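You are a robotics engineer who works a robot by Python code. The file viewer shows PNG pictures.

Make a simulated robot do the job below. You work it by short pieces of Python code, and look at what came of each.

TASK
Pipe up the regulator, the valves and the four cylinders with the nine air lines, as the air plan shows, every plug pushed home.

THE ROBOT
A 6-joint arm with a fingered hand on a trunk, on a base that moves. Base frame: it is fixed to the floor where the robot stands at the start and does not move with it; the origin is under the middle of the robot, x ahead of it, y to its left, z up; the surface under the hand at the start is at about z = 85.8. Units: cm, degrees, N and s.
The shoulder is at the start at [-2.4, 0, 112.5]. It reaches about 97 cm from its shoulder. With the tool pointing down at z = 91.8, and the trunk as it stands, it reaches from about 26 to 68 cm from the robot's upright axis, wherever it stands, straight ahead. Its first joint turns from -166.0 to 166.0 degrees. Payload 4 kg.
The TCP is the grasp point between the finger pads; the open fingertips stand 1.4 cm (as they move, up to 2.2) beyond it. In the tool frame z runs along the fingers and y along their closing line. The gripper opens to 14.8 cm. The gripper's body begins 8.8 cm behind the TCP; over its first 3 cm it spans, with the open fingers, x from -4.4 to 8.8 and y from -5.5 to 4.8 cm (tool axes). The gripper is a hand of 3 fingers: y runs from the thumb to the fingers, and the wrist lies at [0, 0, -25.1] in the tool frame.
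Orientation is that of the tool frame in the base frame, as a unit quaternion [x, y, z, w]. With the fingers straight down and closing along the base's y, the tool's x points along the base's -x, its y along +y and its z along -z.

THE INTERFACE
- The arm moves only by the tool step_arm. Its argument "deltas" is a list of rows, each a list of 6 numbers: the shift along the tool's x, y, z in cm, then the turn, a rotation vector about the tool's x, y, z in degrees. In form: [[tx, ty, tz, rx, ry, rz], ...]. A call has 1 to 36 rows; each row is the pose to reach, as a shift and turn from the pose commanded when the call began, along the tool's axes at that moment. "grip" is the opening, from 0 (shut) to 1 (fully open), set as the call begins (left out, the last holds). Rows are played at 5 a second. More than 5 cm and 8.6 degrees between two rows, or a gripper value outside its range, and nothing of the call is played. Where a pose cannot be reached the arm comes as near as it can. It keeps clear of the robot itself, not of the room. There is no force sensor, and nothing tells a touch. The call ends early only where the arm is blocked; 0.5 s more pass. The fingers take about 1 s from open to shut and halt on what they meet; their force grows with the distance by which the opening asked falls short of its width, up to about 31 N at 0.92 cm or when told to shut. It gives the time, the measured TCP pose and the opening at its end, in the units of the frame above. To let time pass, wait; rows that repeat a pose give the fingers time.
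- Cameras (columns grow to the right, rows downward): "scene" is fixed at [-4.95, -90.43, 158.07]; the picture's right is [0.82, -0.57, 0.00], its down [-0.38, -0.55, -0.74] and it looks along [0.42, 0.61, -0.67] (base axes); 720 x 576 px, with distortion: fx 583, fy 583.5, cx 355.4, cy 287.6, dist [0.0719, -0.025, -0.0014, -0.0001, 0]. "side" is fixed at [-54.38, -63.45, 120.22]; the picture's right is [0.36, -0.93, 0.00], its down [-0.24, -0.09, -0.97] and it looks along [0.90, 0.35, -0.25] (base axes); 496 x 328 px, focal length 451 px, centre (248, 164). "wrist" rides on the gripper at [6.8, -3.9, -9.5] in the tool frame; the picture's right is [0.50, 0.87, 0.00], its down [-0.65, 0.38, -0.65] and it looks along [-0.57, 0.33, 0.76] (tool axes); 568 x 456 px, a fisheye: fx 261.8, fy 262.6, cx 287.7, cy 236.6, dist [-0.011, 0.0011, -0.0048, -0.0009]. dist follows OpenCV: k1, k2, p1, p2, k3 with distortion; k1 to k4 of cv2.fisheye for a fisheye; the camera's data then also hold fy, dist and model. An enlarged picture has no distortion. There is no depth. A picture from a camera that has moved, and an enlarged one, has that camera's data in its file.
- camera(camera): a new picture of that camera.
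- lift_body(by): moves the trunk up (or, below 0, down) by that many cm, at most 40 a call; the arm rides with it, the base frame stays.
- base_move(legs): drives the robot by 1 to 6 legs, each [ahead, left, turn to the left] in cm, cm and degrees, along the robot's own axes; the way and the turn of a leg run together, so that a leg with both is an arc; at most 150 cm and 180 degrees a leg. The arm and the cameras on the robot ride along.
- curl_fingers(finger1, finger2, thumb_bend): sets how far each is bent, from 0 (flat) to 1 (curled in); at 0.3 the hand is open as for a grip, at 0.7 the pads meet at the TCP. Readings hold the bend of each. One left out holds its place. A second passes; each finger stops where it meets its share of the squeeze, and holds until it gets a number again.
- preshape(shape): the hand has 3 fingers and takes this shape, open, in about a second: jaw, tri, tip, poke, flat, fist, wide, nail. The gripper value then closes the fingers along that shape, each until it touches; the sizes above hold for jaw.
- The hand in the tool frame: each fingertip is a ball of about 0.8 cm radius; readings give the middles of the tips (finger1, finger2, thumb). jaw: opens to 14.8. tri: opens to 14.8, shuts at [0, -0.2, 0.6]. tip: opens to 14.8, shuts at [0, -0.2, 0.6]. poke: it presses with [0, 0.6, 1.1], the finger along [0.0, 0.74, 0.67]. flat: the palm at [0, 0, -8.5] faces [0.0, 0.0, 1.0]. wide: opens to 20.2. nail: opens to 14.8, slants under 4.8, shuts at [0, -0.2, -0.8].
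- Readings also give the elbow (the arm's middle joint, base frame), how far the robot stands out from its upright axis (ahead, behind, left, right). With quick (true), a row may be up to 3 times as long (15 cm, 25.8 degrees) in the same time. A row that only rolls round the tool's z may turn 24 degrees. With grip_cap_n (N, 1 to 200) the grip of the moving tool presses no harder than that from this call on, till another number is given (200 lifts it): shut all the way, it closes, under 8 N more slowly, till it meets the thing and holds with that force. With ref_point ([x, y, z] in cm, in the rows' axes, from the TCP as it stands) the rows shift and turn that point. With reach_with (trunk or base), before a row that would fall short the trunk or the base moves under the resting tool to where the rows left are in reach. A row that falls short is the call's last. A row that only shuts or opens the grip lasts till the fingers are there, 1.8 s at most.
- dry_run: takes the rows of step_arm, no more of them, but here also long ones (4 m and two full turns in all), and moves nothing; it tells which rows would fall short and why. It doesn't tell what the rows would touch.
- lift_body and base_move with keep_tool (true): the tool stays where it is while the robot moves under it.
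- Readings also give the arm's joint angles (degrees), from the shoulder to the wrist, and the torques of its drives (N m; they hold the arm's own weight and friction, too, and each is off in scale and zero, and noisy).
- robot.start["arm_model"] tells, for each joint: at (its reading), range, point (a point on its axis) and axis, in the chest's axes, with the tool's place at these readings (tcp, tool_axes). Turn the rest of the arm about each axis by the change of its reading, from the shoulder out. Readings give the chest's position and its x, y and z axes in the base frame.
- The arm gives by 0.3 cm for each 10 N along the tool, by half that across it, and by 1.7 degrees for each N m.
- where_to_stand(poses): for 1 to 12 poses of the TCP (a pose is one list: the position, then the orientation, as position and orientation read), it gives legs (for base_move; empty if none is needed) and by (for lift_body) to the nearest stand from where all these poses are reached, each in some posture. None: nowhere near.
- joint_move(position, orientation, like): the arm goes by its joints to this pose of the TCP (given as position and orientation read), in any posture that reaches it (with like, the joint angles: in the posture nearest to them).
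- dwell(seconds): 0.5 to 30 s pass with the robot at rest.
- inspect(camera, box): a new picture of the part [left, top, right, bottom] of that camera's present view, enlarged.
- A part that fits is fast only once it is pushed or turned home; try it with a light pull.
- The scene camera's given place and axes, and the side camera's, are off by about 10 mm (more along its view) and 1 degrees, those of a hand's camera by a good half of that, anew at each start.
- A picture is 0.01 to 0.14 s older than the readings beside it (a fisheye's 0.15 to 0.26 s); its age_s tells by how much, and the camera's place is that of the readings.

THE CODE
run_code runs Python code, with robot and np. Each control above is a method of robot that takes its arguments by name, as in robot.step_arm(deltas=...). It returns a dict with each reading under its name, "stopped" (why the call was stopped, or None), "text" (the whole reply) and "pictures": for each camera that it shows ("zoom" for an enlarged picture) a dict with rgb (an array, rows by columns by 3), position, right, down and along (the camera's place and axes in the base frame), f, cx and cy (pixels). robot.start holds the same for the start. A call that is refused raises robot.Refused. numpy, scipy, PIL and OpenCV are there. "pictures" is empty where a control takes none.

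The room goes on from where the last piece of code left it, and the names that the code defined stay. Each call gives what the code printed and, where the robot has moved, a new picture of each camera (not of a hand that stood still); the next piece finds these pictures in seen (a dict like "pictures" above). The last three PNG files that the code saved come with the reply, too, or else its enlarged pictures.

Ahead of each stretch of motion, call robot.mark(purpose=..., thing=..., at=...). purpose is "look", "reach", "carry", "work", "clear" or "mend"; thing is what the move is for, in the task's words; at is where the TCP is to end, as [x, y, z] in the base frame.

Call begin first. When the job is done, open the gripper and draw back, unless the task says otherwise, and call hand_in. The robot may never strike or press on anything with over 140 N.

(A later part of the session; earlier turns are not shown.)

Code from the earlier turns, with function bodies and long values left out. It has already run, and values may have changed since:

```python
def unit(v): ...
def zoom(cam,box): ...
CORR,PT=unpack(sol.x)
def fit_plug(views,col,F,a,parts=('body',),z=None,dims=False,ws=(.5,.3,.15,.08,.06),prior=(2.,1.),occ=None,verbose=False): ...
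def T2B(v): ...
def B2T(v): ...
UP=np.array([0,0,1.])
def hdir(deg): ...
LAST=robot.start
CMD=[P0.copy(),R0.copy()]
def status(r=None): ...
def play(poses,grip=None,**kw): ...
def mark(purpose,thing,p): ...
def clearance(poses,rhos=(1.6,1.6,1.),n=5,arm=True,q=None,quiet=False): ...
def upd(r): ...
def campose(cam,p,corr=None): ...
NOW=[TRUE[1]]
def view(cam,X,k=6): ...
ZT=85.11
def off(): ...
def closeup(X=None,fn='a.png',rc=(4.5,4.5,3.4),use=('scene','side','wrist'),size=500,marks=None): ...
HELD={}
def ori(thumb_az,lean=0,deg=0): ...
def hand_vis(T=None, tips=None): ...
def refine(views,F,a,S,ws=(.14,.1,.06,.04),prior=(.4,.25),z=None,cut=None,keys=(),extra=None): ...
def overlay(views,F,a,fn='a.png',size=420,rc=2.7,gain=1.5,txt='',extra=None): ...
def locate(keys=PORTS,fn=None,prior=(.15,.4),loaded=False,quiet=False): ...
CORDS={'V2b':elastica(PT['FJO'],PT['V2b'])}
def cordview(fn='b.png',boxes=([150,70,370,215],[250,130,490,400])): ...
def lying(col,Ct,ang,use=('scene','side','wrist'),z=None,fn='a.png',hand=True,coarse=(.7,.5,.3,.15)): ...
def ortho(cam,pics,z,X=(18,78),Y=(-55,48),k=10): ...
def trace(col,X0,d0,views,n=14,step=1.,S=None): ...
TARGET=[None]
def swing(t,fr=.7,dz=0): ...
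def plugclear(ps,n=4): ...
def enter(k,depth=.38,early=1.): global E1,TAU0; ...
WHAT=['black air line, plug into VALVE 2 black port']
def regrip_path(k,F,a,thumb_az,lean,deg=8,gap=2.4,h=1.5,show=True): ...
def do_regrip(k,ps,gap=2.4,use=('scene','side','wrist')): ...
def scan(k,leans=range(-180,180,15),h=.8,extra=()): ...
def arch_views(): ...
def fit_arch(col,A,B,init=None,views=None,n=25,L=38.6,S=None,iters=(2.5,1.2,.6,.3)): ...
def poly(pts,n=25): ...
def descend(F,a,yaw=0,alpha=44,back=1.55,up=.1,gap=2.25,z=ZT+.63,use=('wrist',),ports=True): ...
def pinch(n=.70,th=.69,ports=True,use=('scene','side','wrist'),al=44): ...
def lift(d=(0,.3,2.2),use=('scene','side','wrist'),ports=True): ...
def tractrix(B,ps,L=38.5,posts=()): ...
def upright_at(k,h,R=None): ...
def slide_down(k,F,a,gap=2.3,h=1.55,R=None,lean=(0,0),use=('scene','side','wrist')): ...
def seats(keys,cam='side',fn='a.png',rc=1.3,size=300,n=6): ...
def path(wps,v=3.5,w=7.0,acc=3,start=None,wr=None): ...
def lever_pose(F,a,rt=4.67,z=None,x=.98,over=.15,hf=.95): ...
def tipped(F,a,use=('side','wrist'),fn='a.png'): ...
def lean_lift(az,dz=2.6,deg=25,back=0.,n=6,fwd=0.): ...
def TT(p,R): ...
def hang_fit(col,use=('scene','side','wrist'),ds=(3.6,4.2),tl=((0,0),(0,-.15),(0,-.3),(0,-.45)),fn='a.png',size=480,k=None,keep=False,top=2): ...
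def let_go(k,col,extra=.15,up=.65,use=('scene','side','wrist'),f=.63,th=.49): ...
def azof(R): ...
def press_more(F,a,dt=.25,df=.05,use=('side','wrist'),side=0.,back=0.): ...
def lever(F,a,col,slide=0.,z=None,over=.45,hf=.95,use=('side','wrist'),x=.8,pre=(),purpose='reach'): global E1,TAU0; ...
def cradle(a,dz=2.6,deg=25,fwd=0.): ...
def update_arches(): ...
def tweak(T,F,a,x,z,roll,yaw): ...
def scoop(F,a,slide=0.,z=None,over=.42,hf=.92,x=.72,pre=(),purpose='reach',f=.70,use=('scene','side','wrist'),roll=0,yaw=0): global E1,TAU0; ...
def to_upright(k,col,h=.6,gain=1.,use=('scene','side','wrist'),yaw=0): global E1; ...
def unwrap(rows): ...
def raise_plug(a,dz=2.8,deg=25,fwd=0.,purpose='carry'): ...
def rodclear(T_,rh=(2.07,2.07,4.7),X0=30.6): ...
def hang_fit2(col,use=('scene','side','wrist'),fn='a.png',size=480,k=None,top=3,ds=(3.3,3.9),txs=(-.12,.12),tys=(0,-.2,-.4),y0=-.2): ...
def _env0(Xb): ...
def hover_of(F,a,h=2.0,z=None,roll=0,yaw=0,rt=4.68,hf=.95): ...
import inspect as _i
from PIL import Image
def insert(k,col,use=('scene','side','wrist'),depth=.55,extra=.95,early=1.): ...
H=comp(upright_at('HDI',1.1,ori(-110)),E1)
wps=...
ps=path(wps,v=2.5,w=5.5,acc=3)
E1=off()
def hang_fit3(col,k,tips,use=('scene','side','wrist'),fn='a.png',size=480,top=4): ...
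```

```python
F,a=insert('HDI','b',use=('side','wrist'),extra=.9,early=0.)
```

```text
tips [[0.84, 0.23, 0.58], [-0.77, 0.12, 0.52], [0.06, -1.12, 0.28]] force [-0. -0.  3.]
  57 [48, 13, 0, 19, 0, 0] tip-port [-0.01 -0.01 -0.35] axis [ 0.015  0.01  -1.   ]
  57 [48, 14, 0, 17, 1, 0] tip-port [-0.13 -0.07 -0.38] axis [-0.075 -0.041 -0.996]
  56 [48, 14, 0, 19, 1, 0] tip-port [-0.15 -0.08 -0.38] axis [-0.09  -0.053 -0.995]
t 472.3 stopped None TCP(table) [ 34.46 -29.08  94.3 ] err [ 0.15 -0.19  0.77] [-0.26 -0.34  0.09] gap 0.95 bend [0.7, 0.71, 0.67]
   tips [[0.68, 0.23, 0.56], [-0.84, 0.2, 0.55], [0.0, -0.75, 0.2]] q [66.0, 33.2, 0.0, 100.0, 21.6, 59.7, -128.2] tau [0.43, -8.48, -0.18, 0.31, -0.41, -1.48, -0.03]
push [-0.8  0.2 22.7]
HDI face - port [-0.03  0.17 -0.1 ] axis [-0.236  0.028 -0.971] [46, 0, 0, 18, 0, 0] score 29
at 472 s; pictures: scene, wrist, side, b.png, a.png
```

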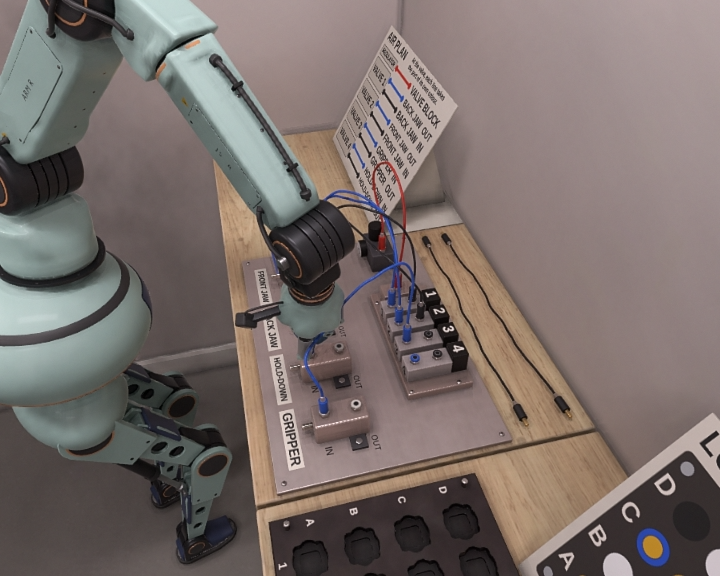

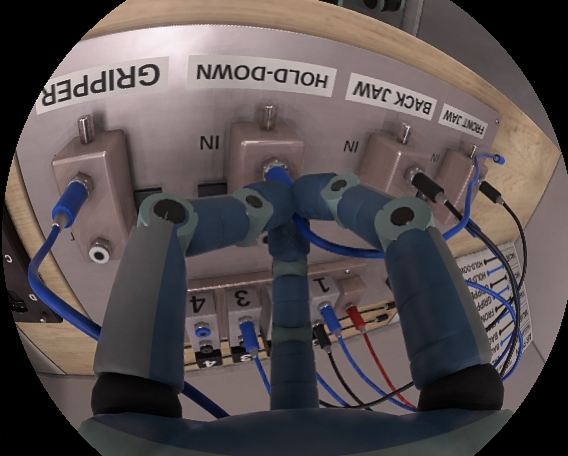

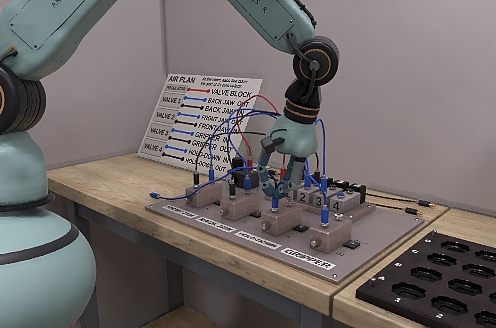

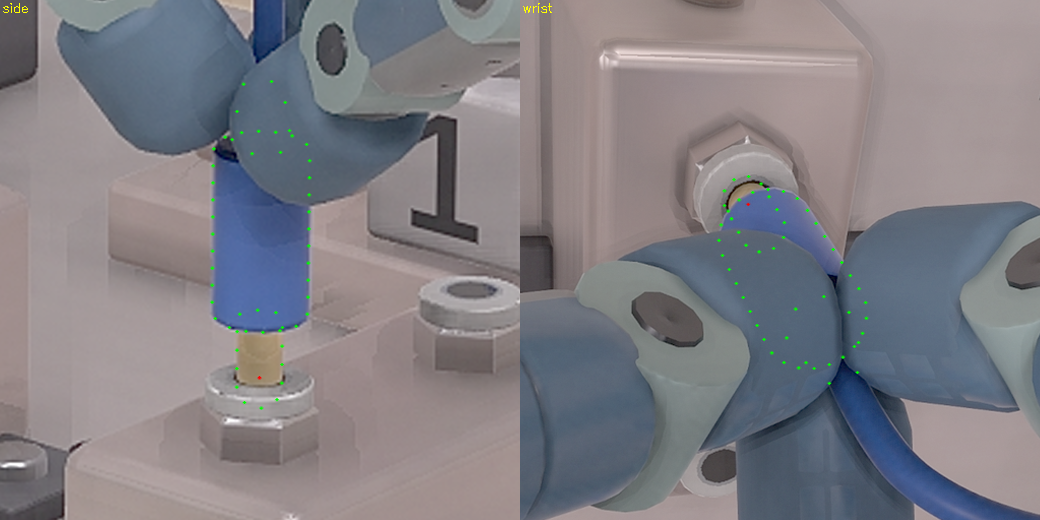

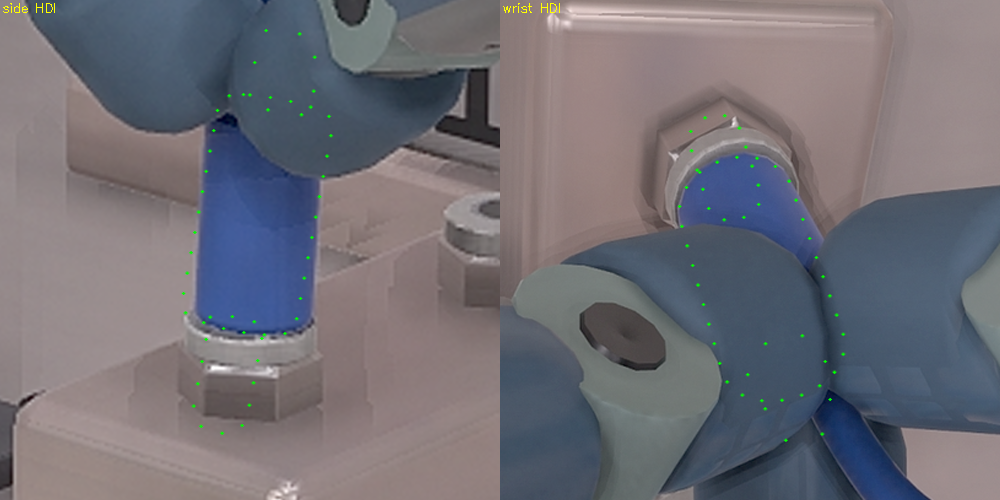

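```python
F,a=let_go('HDI','b',extra=0,up=.85,use=('side','wrist')); status()
p=zoom('side',[135,150,295,230]); Image.fromarray(p['rgb']).save('b.png')
```

```text
[[1.9, 1.13, 0.63], [-1.91, 1.12, 0.62], [0.02, -4.55, 0.62]]
HDI face - port [-0.01 -0.04 -0.02] axis [-0.018  0.018 -1.   ] [62, 0, 12, 63, 0, 4] score 108
t 474.4 stopped None TCP(table) [ 34.4  -28.98  94.3 ] err [ 0.09 -0.09 -0.08] [-0.03 -0.23  0.11] gap 4.43 bend [0.63, 0.63, 0.49]
   tips [[1.9, 1.13, 0.63], [-1.91, 1.12, 0.62], [0.02, -4.55, 0.62]] q [66.0, 33.1, 0.0, 100.1, 21.5, 59.9, -128.1] tau [1.39, -18.92, -0.41, -3.76, 0.17, 0.22, -0.02]
at 474 s; pictures: scene, wrist, side, a.png, b.png
```

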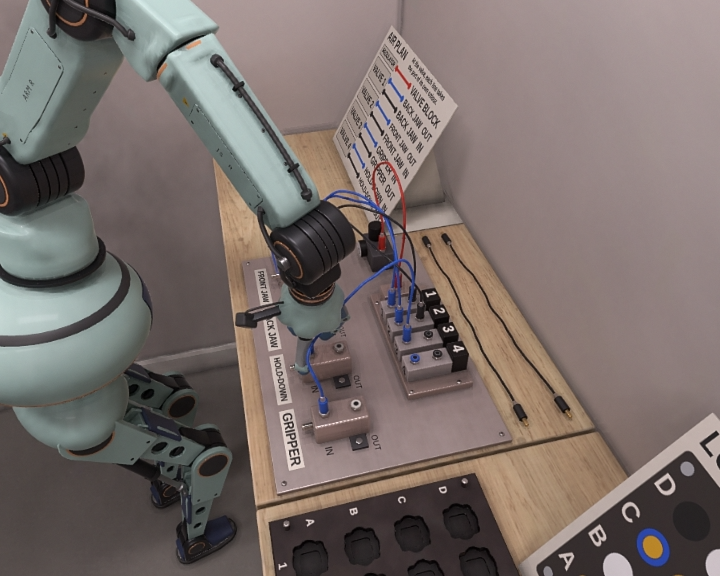

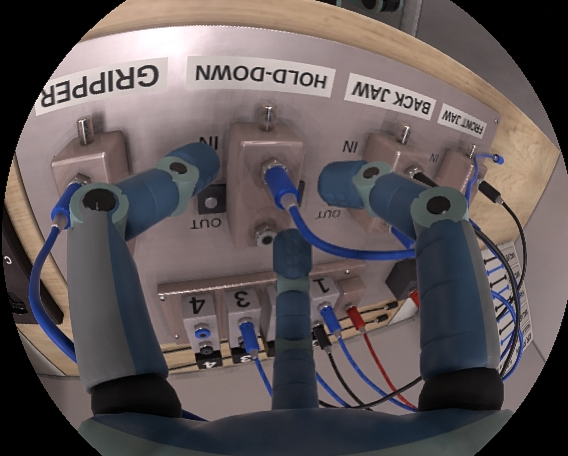

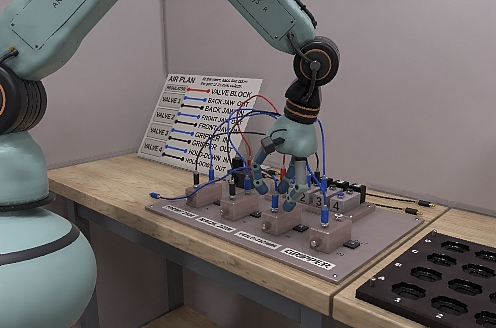

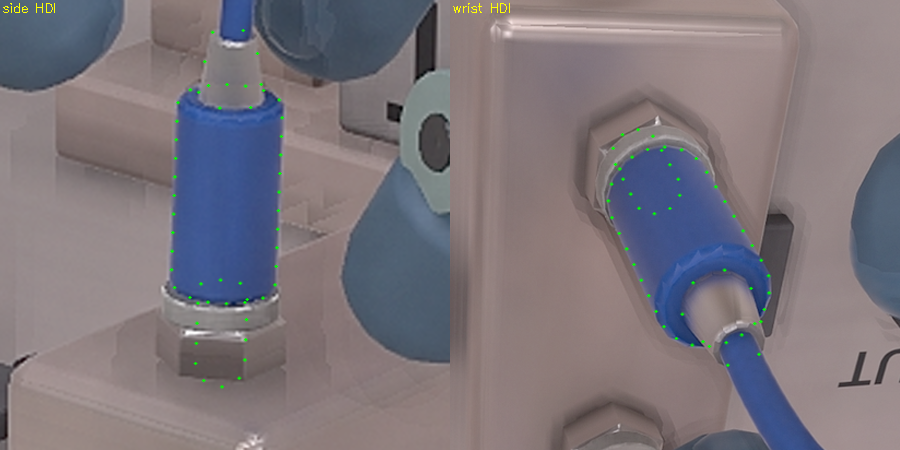

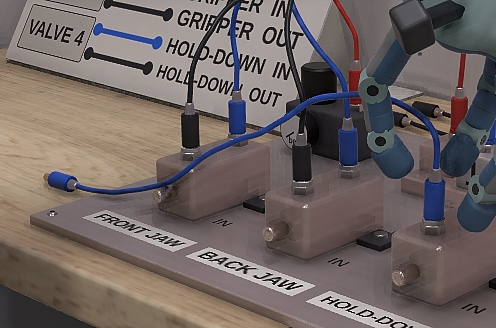

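```python
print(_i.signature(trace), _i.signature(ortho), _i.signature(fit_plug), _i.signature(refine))
p=zoom('side',[140,180,215,215]); 
o,Rc=campose('side',p)
im=ortho('side',[p],ZT+.63,X=(24,42),Y=(-6,14),k=30); Image.fromarray(im).save('top.png')
X=T2B([31.5,5,86]); closeup(X,rc=(6,6,6),use=('side','wrist'),size=700)
```

```text
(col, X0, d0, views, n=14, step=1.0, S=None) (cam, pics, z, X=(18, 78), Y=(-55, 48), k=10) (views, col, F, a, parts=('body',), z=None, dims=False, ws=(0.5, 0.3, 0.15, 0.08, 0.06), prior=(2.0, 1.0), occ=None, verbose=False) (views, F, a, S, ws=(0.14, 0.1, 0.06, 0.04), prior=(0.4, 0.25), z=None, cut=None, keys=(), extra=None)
at 474 s; pictures: top.png, a.png
```

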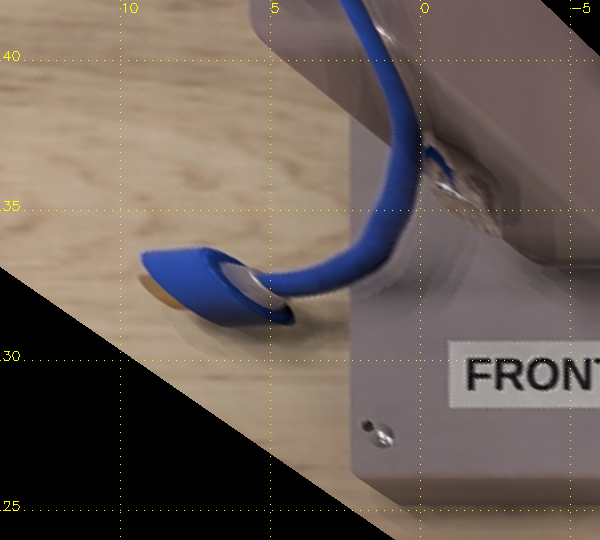

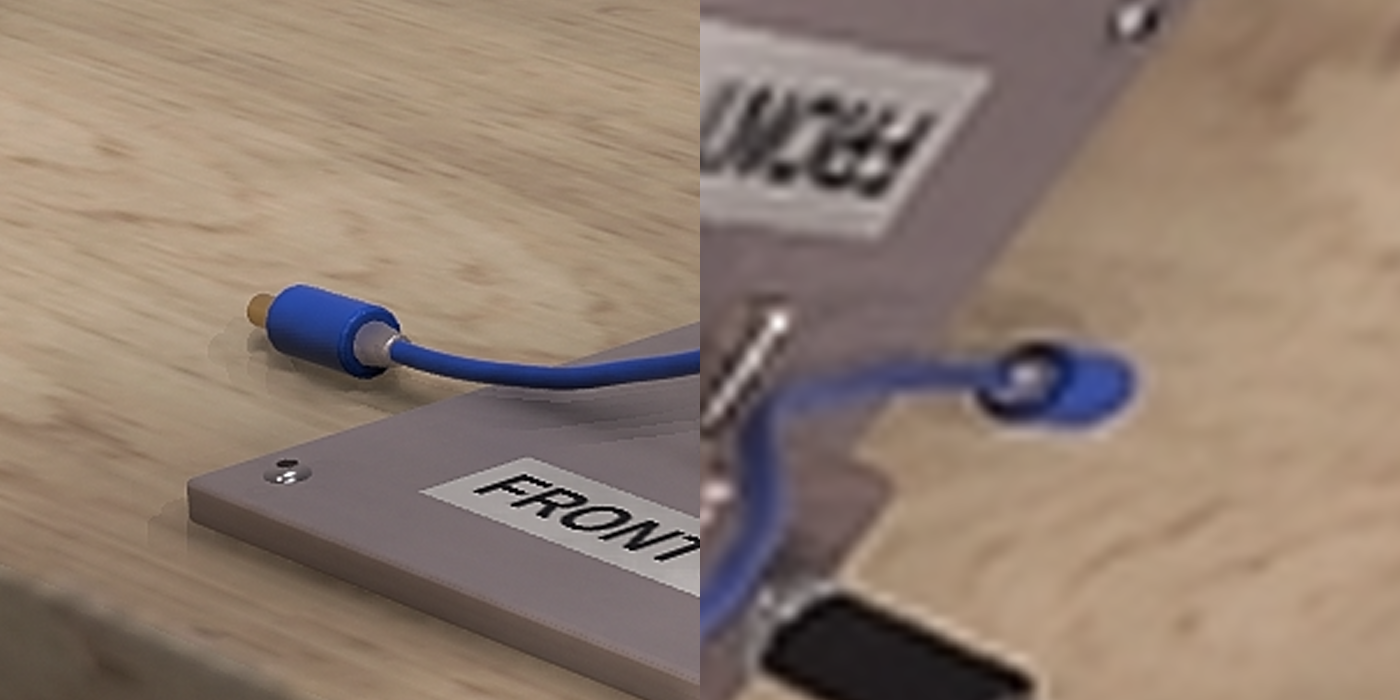

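```python
C=T2B([32,6.3,85.9]); views=[('side',view('side',C,6)),('wrist',view('wrist',C,6))]; S=hand_vis(); rs=[]
for ang in (85,95):
  for pit in (0,10):
    for dx in (-.5,0,.4):
        a0=hdir(ang)*np.cos(np.radians(pit))-UP*np.sin(np.radians(pit)); F0=T2B([32+dx,7.4+dx*.8,85.75])
        F1,a1,inf=fit_plug(views,'b',F0,a0,ws=(.5,.3,.15)); F1,a1,inf=refine(views,F1,a1,S,ws=(.2,.12,.08)); rs.append((inf['score'],F1,a1))
rs.sort(key=lambda t:-t[0])
for s_,F1,a1 in rs[:6]: print('%.0f'%s_,B2T(F1).round(2),B2T(a1).round(3))
_,F1,a1=rs[0]; overlay(views,F1,a1,'a.png',600,rc=4)
```

```text
113 [32.18  7.54 85.82] [ 0.038  0.998 -0.056]
113 [32.18  7.54 85.81] [ 0.037  0.997 -0.064]
113 [32.21  7.59 85.8 ] [ 0.053  0.997 -0.057]
113 [32.18  7.54 85.82] [ 0.036  0.997 -0.061]
112 [32.19  7.57 85.81] [ 0.038  0.998 -0.056]
112 [32.21  7.6  85.8 ] [ 0.053  0.997 -0.057]
at 474 s; pictures: a.png
```

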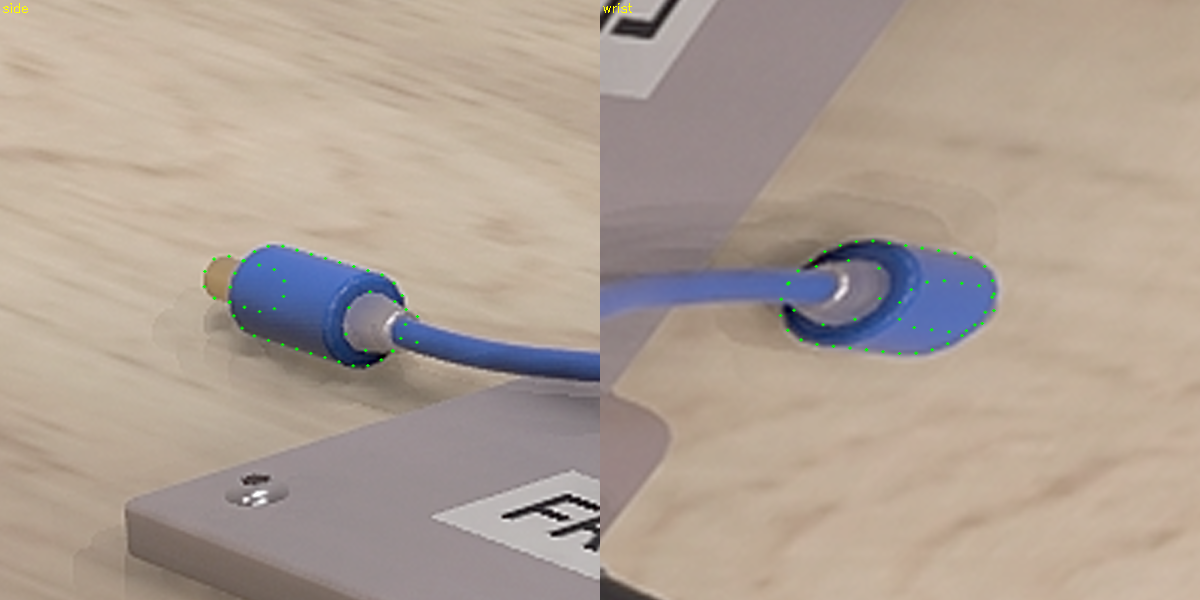

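```python
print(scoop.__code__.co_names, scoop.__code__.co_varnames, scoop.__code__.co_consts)
F5,a5=F1.copy(),unit(a1*[1,1,0]); F5[2]=ZT+.63
cord=T2B(np.array([(32.1,4.3,86),(32.1,1,86.6),(32.3,-3,88.5),(33,-7,91),(33.4,-12,94),(33.5,-18,97),(33.8,-23,98),(34.2,-26.5,97.3),(34.25,-28.3,95.8),(34.25,-28.7,94)])); CORDS['tmp']=np.array([cord[i]+(cord[i+1]-cord[i])*t for i in range(len(cord)-1) for t in(0,.33,.66)])
Hv=hover_of(F5,a5,h=1.9,rt=4.25,hf=1.02); print(B2T(Hv[0]).round(2),B2T(Hv[1][:,2]).round(3), B2T(CMD[1][:,2]).round(3))
wps=[(CMD[0]+T2B([-.25,-.7,3.2])-T2B([0,0,0]),CMD[1]),TT((31.5,-29.5,101),ori(-122,-110,11)),TT((28,-22,102.5),ori(-155,-150,3)),TT((28,-8,100.5),ori(-210)),TT((31,2,95),ori(-255)),Hv]
ps=path(wps,v=3.6,w=8.2,acc=3); clearance(ps,(2.2,2.2,4.6),n=8)
```

```text
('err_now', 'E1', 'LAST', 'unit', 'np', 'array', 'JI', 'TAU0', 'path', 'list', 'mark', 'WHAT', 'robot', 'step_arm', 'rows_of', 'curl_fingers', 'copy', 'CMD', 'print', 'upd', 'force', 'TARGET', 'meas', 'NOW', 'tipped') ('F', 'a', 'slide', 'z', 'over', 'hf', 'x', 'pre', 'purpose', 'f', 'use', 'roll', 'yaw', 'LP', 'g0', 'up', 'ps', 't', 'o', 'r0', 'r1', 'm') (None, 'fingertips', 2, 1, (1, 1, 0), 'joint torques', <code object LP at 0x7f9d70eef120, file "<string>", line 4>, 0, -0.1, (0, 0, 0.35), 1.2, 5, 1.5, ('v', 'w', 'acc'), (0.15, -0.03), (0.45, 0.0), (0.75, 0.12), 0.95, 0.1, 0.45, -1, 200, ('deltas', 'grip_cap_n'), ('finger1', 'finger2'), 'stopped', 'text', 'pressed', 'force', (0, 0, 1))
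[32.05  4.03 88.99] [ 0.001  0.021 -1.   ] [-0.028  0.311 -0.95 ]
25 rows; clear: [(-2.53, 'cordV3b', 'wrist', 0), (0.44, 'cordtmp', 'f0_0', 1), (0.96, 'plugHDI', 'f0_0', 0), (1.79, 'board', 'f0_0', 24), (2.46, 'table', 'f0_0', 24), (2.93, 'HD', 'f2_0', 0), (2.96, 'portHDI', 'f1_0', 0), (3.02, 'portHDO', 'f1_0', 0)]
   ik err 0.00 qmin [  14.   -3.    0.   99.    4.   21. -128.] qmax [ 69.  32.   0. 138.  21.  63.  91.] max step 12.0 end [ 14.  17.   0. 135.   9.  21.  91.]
at 474 s; pictures: none, as the robot has not moved
```

```python
mark('clear',WHAT[0],ps[4][0]); WHAT[0]='second plug of the blue line from HOLD-DOWN IN'; mark('reach',WHAT[0],Hv[0])
play(ps+ps[-1:]*2); status(); E1=off(); NOW[0]=(CMD[0]+E1[0],E1[1]@CMD[1]); TARGET[0]=None; locate(); F5,a5=lying('b',(32.14,6.3),88,coarse=(.5,.3,.15))
update_arches(); CORDS['V3b']=fit_arch('b','GRI','V3b',init=CORDS['V3b']); cordview(); print(B2T(CORDS['V3b'])[::3].round(1))
```

```text
t 479.9 stopped None TCP(table) [31.9   3.96 88.89] err [-0.15 -0.07 -0.1 ] [-0.17  0.1   0.16] gap 4.53 bend [0.63, 0.63, 0.49]
   tips [[1.9, 1.13, 0.63], [-1.78, 1.13, 0.65], [0.02, -4.55, 0.62]] q [14.1, 17.0, 0.0, 135.2, 8.4, 20.5, 91.4] tau [0.08, -14.14, -0.18, -1.63, 0.13, -0.15, -0.03]
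located by 0 ports: true-cmd [-0.15 -0.07 -0.1 ] [-0.17  0.1   0.16] res None
front [32.22  7.62 85.76] dir 85.9 [60, 15, 2, 33, 15, 2, 63, 36, 16] score 139
[[ 34.3 -39.9  94. ]
 [ 33.5 -38.3  98.4]
 [ 34.1 -35.1 101.9]
 [ 35.7 -31.8 104.9]
 [ 39.2 -29.1 106.5]
 [ 44.  -28.  106.2]
 [ 47.7 -27.9 103.4]
 [ 49.1 -28.9  98.9]
 [ 49.5 -29.7  94.1]]
at 480 s; pictures: scene, wrist, side, a.png, b.png
```

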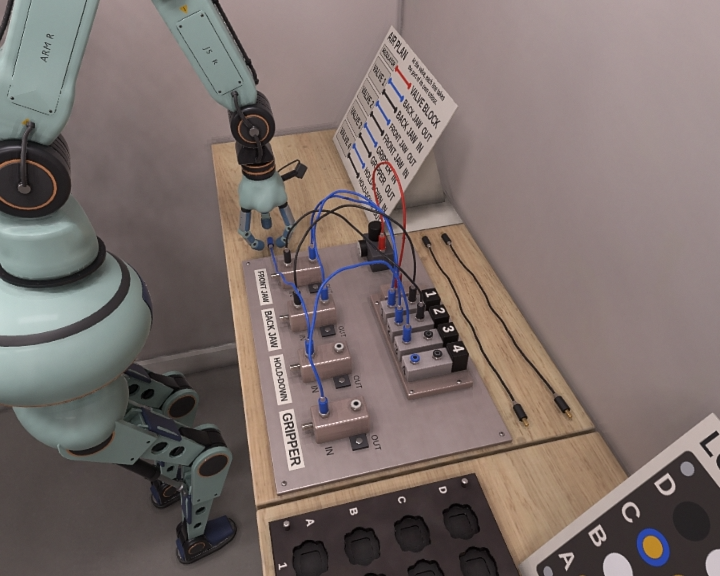

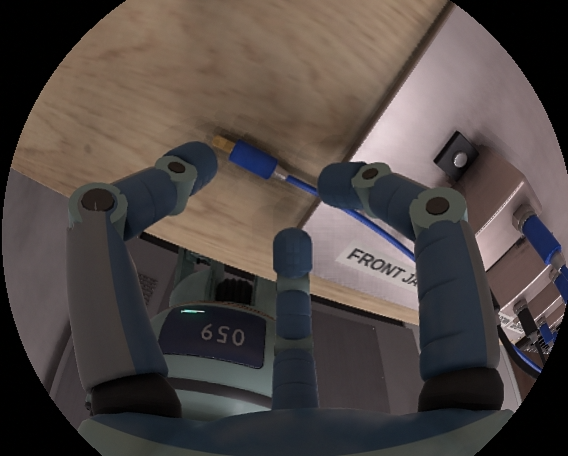

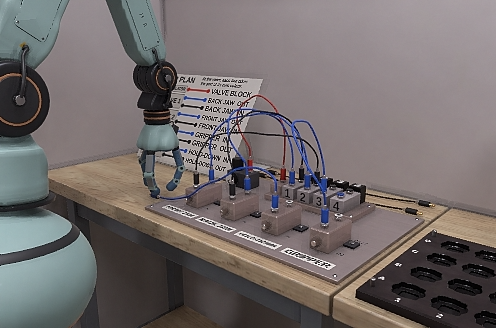

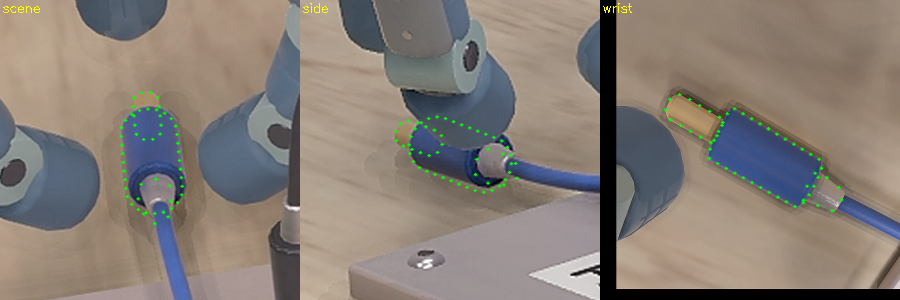

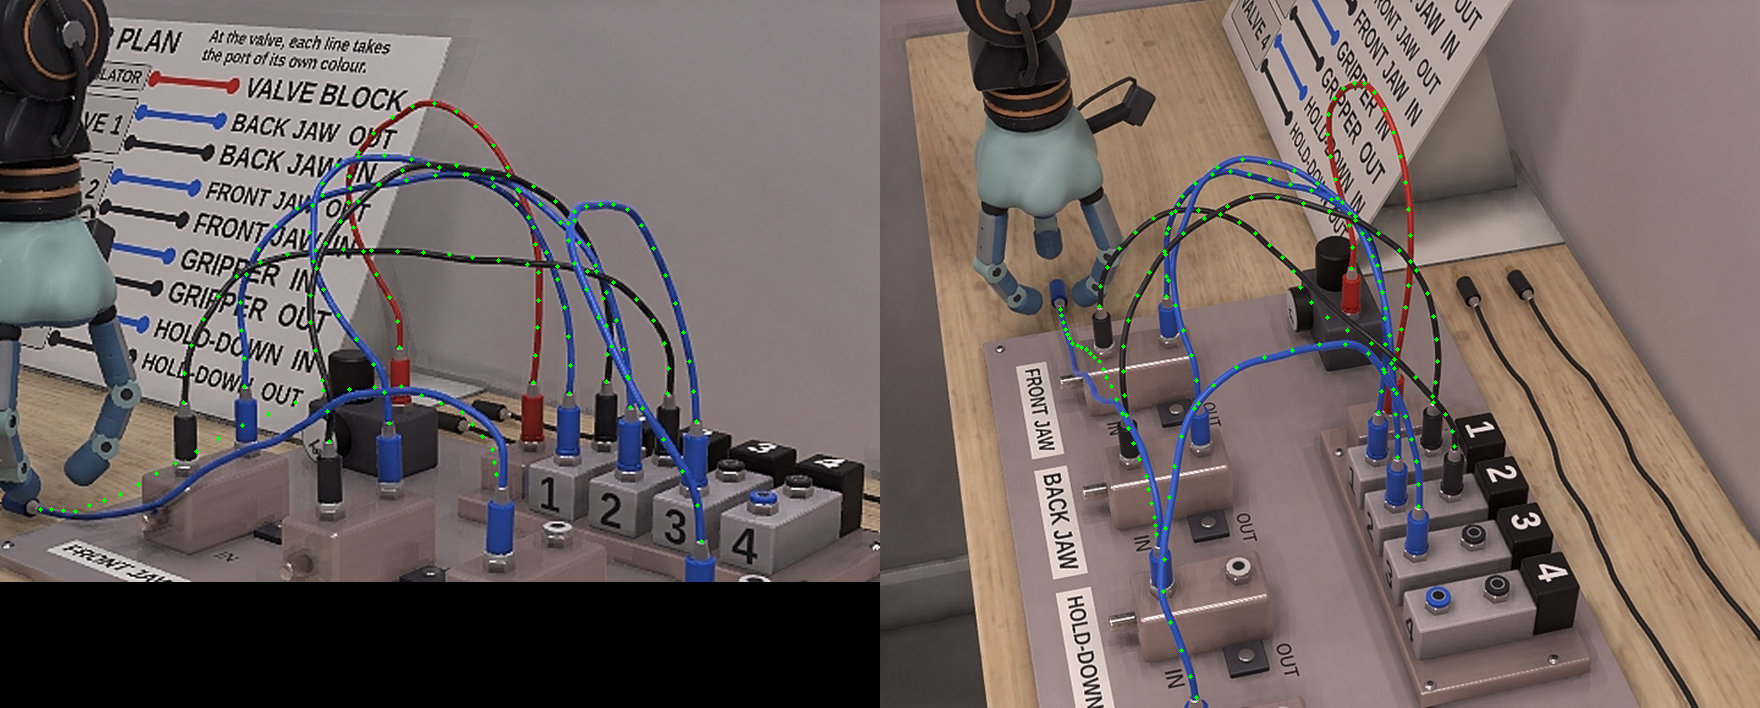

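```python
upd(robot.curl_fingers(finger1=.652,finger2=.652,thumb_bend=.512)); print(LAST['fingertips'])
C=T2B([32.15,6.4,85.9]); views=[(c,view(c,C,6 if c!='wrist' else 5)) for c in ('scene','side','wrist')]; S=hand_vis()
F1,a1,inf=refine(views,T2B([32.2,7.58,85.78]),unit(hdir(87)-UP*.07),S,ws=(.15,.1,.06)); print(inf['score'],B2T(F1).round(2),B2T(a1).round(3)); overlay(views,F1,a1,'a.png',450,rc=4)
tips=np.array(LAST['fingertips']); rt=-tips[2,1]
p,R=lever_pose(F1,a1,rt=rt,x=.72,over=.42,hf=1.05); print(B2T(p+tips@R.T).round(2))
```

```text
[[1.52, 0.87, 0.6], [-1.47, 0.89, 0.56], [0.02, -4.41, 0.67]]
186.86758072155064 [32.26  7.64 85.77] [ 0.051  0.996 -0.067]
[[33.55  3.01 86.16]
 [30.56  3.14 86.2 ]
 [32.32  8.36 86.09]]
at 481 s; pictures: scene, wrist, side, a.png
```

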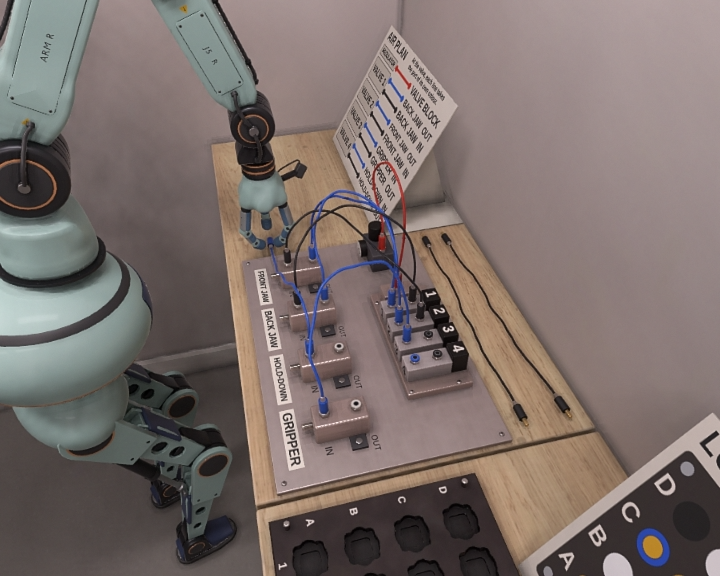

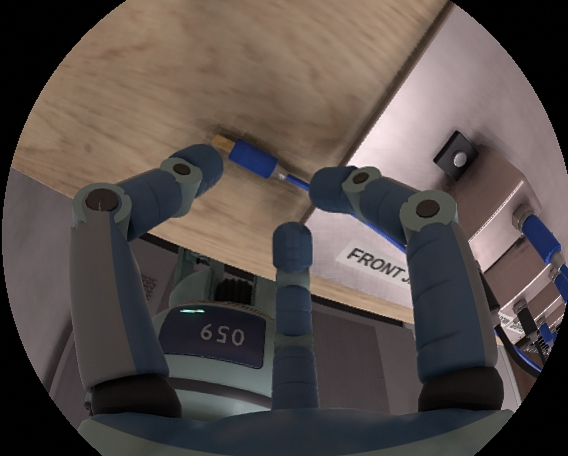

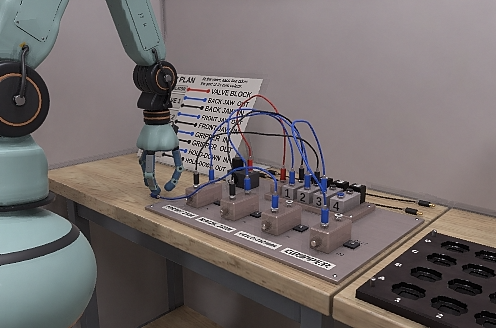

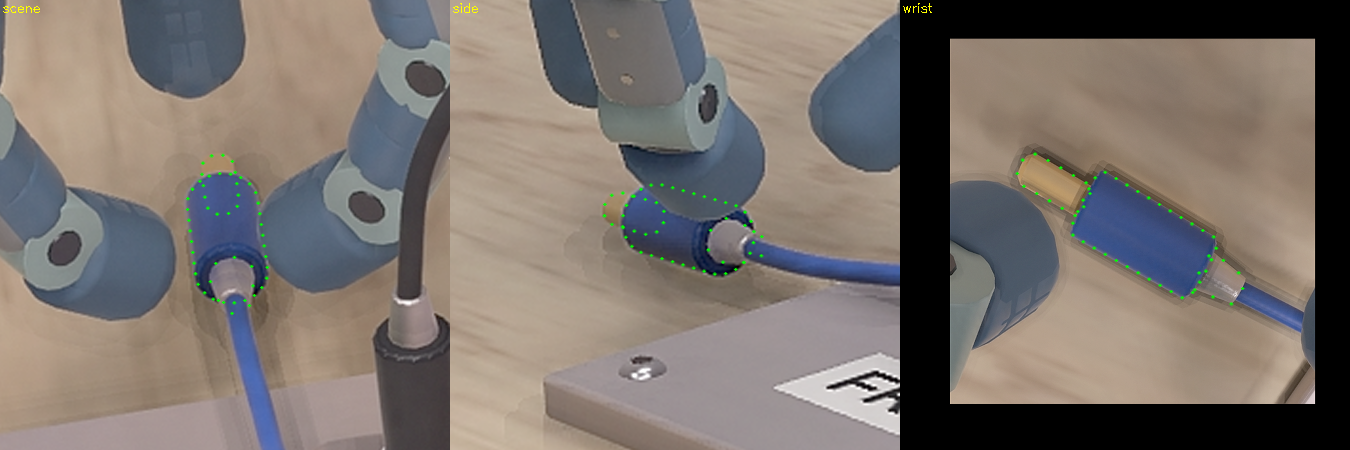

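```python
F,a=scoop(F1,a1,over=.42,x=.72,hf=1.08)
```

```text
pressed [[1.52, 0.87, 0.6], [-1.47, 0.89, 0.56], [-0.01, -4.21, 0.57]]
force [ 0.8  1.8 -0.5] [[0.8, 0.51, 0.63], [-0.97, 0.48, 0.61], [-0.02, -4.13, 0.53]]
  114 [45, 0, 0, 4, 3, 0, 60, 3, 15] [32.3   7.22 85.74] pitch 17.4
tips along [-3.73 -3.72  0.67] side [ 0.78 -0.99 -0.07] up [-0.56 -0.54  0.89] z [86.32 86.34 86.39]
at 484 s; pictures: scene, wrist, side, a.png
```

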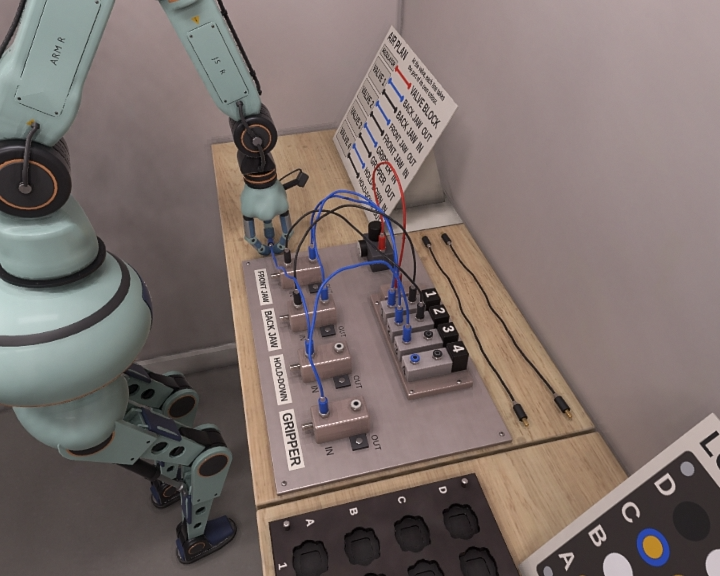

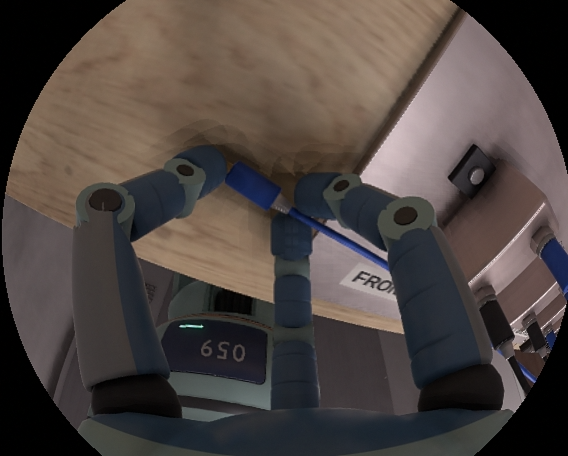

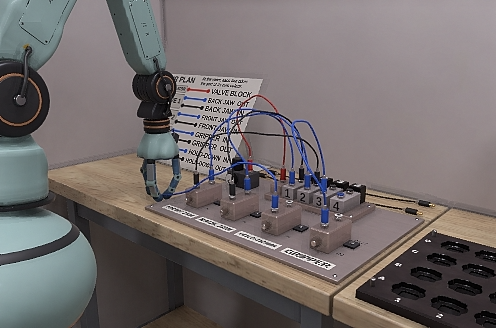

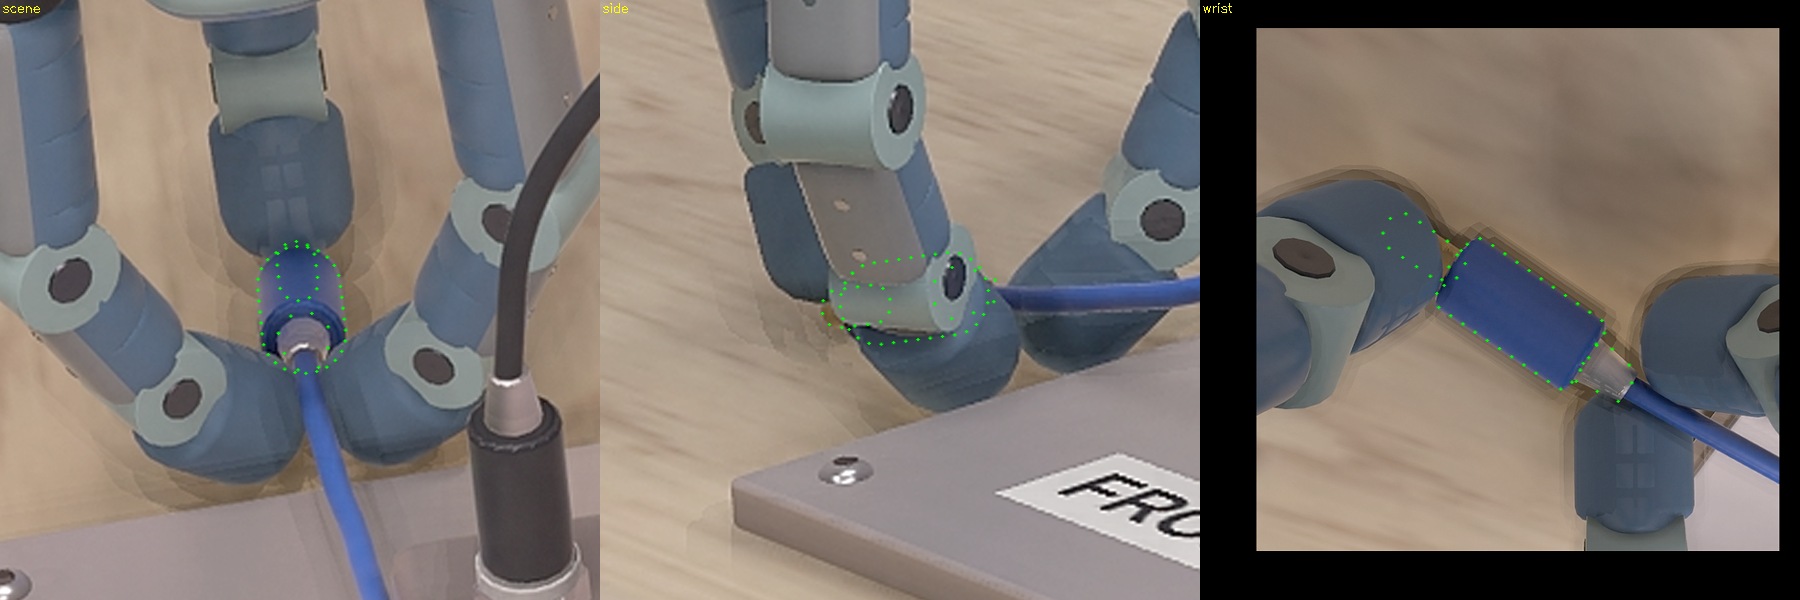

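```python
CORDS.pop('tmp',None)
for dg in (20,24,28): clearance(lean_lift(87,3.2,dg),(.9,.9,4.2),n=4)
```

```text
6 rows; clear: [(0.75, 'table', 'f1_0', 0), (0.82, 'board', 'f0_1', 0), (3.18, 'cordV2k', 'palm', 5), (4.34, 'plugFJI', 'palm', 5)]
   ik err 0.00 qmin [ 13.  18.   0. 135.   6.  18.  41.] qmax [ 28.  20.   0. 136.  50.  31.  96.] max step 17.0 end [ 28.  18.   0. 136.  50.  31.  41.]
6 rows; clear: [(0.75, 'table', 'f1_0', 0), (0.82, 'board', 'f0_1', 0), (2.5, 'cordV2k', 'palm', 5), (3.68, 'plugFJI', 'palm', 5)]
   ik err 0.00 qmin [ 13.  18.   0. 135.   6.  18.  34.] qmax [ 30.  20.   0. 136.  55.  34.  96.] max step 20.0 end [ 30.  19.   0. 136.  55.  34.  34.]
6 rows; clear: [(0.75, 'table', 'f1_0', 0), (0.82, 'board', 'f0_1', 0), (1.86, 'cordV2k', 'palm', 5), (3.02, 'plugFJI', 'palm', 5)]
   ik err 0.00 qmin [ 13.  18.   0. 135.   6.  18.  28.] qmax [ 33.  20.   0. 136.  58.  38.  96.] max step 23.0 end [ 33.  20.   0. 135.  58.  38.  28.]
at 484 s; pictures: none, as the robot has not moved
```

```python
ps=lean_lift(87,3.3,24,n=8); mark('carry',WHAT[0],ps[-1][0]); play(ps+ps[-1:]); NOW[0]=(CMD[0]+E1[0],E1[1]@CMD[1]); status(); closeup(NOW[0][0]+NOW[0][1][:,2]*1.5,rc=(5,5,4.5))
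```

```text
t 485.6 stopped None TCP(table) [32.13  3.97 90.36] err [-0.09 -0.02 -0.03] [-0.15 -0.47  0.3 ] gap 3.36 bend [0.69, 0.69, 0.51]
   tips [[0.8, 0.51, 0.63], [-0.89, 0.43, 0.68], [0.02, -4.23, 0.65]] q [30.0, 18.7, 0.0, 135.8, 55.3, 33.9, 33.3] tau [0.02, -13.37, -0.22, -1.63, 0.26, 0.39, -0.06]
at 486 s; pictures: scene, wrist, side, a.png
```

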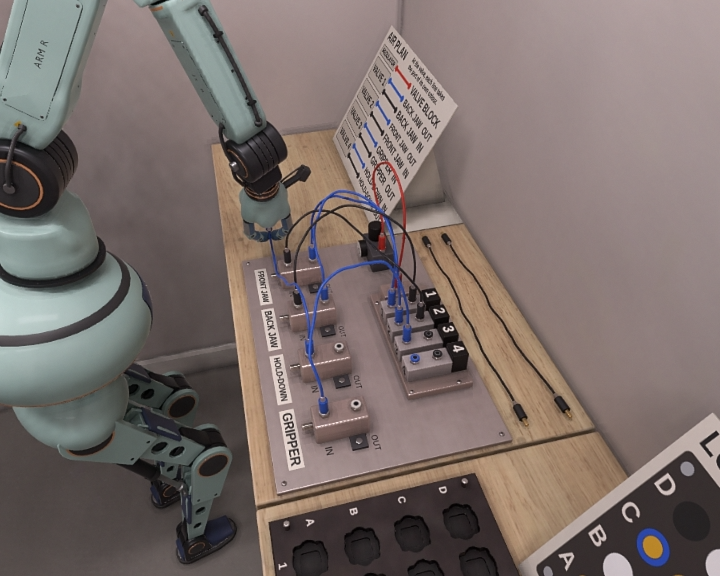

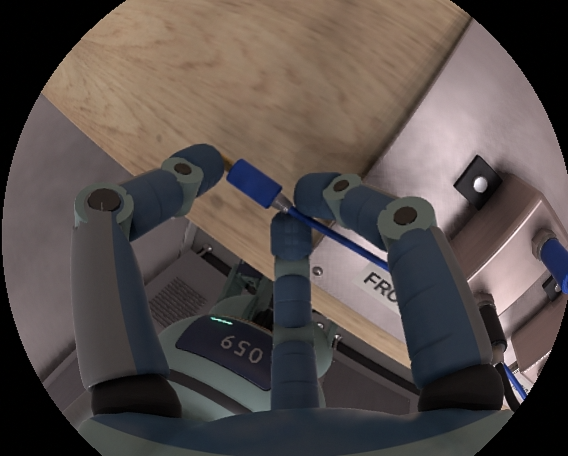

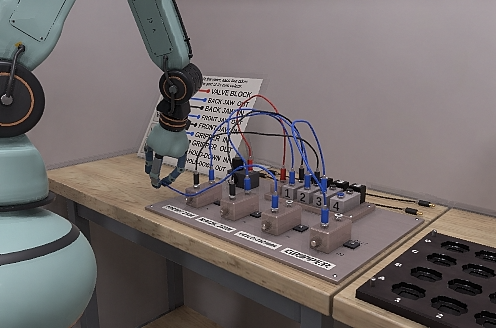

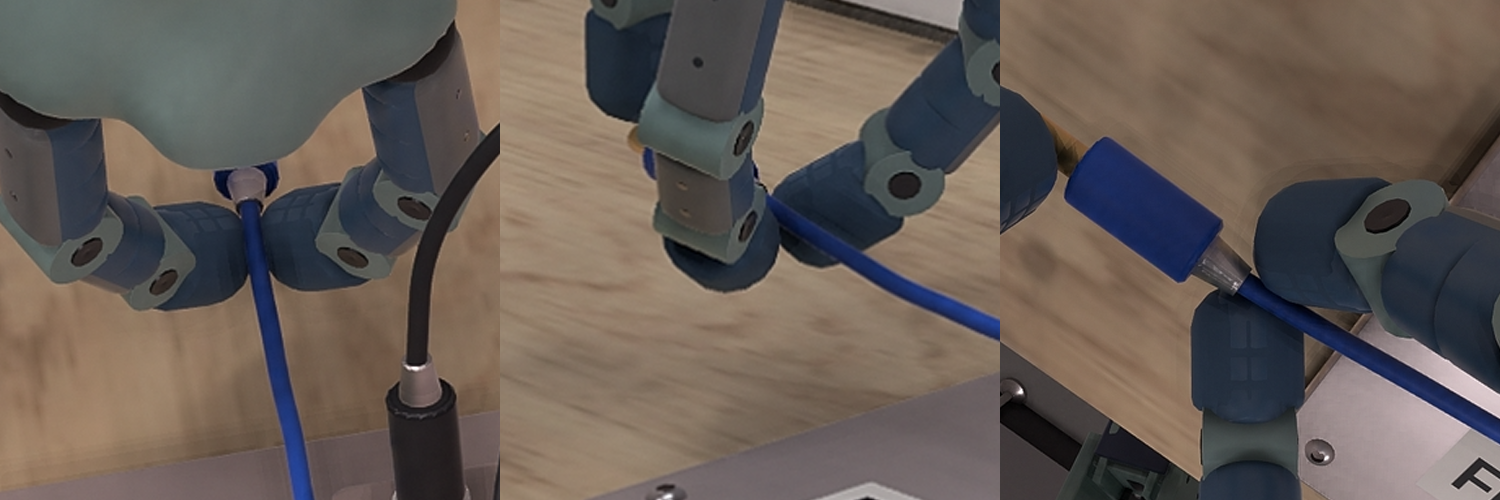

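```python
upd(robot.curl_fingers(finger1=.725,finger2=.725)); status(); closeup(NOW[0][0]+NOW[0][1][:,2]*1.5,rc=(5,5,4.5))
```

```text
t 487.0 stopped None TCP(table) [32.13  3.98 90.34] err [-0.09 -0.02 -0.05] [-0.15 -0.33  0.19] gap 3.19 bend [0.7, 0.7, 0.51]
   tips [[0.77, 0.34, 0.43], [-0.83, 0.34, 0.65], [0.02, -4.23, 0.65]] q [30.0, 18.8, 0.0, 135.8, 55.2, 33.9, 33.5] tau [0.0, -14.14, -0.09, -1.62, 0.18, 0.33, -0.02]
at 487 s; pictures: scene, wrist, side, a.png
```

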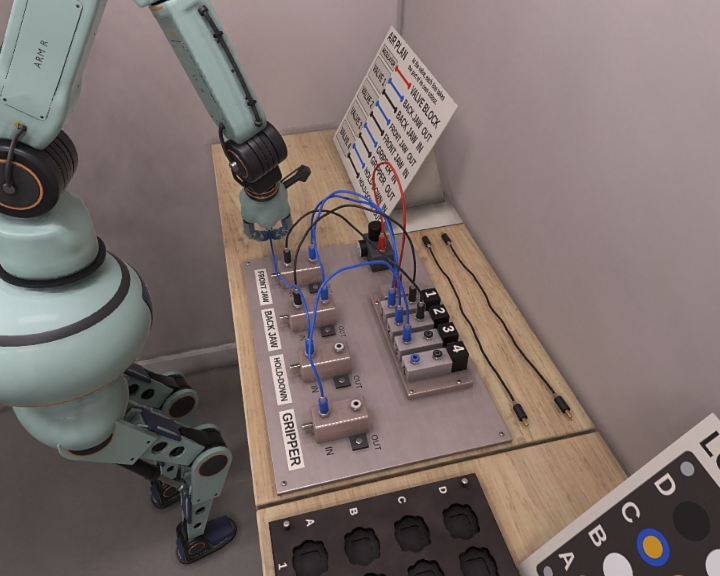

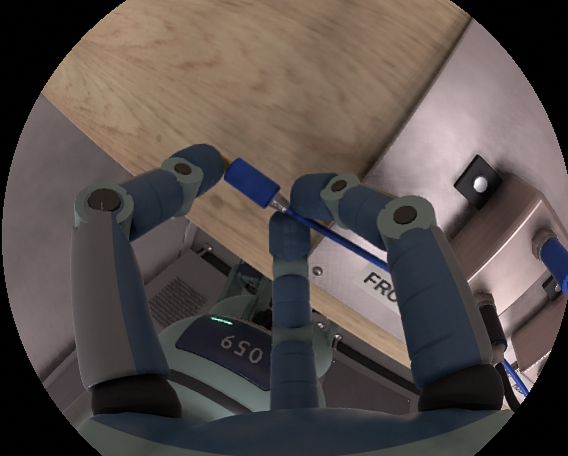

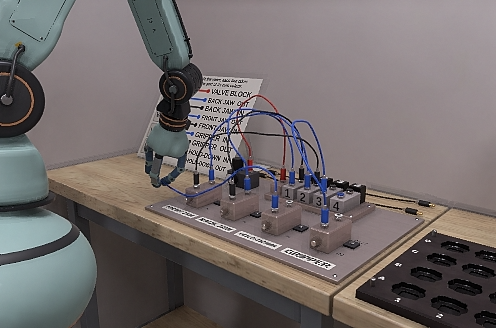

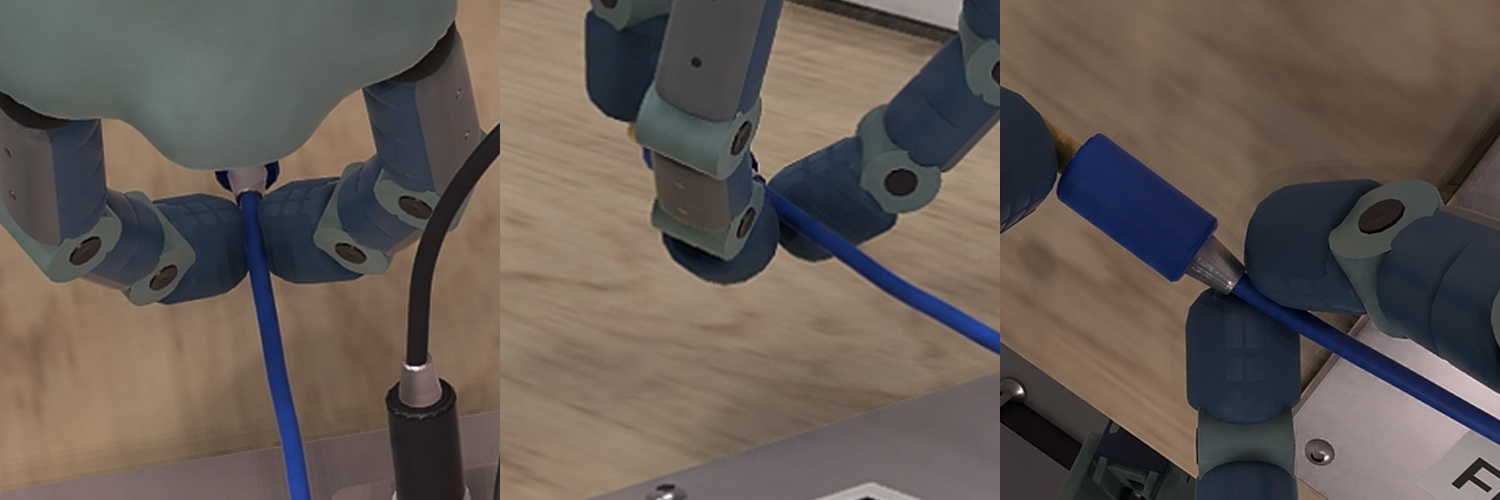

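```python
upd(robot.curl_fingers(finger1=.69,finger2=.69)); status(); closeup(NOW[0][0]+NOW[0][1][:,2]*1.5,rc=(5,5,4.5))
```

```text
t 487.9 stopped None TCP(table) [32.13  3.98 90.34] err [-0.09 -0.02 -0.05] [-0.15 -0.33  0.19] gap 3.42 bend [0.69, 0.69, 0.51]
   tips [[0.84, 0.49, 0.56], [-0.85, 0.44, 0.59], [0.02, -4.23, 0.65]] q [30.0, 18.8, 0.0, 135.8, 55.2, 33.9, 33.5] tau [0.01, -13.76, -0.36, -1.44, 0.18, 0.38, -0.07]
at 488 s; pictures: scene, wrist, side, a.png
```

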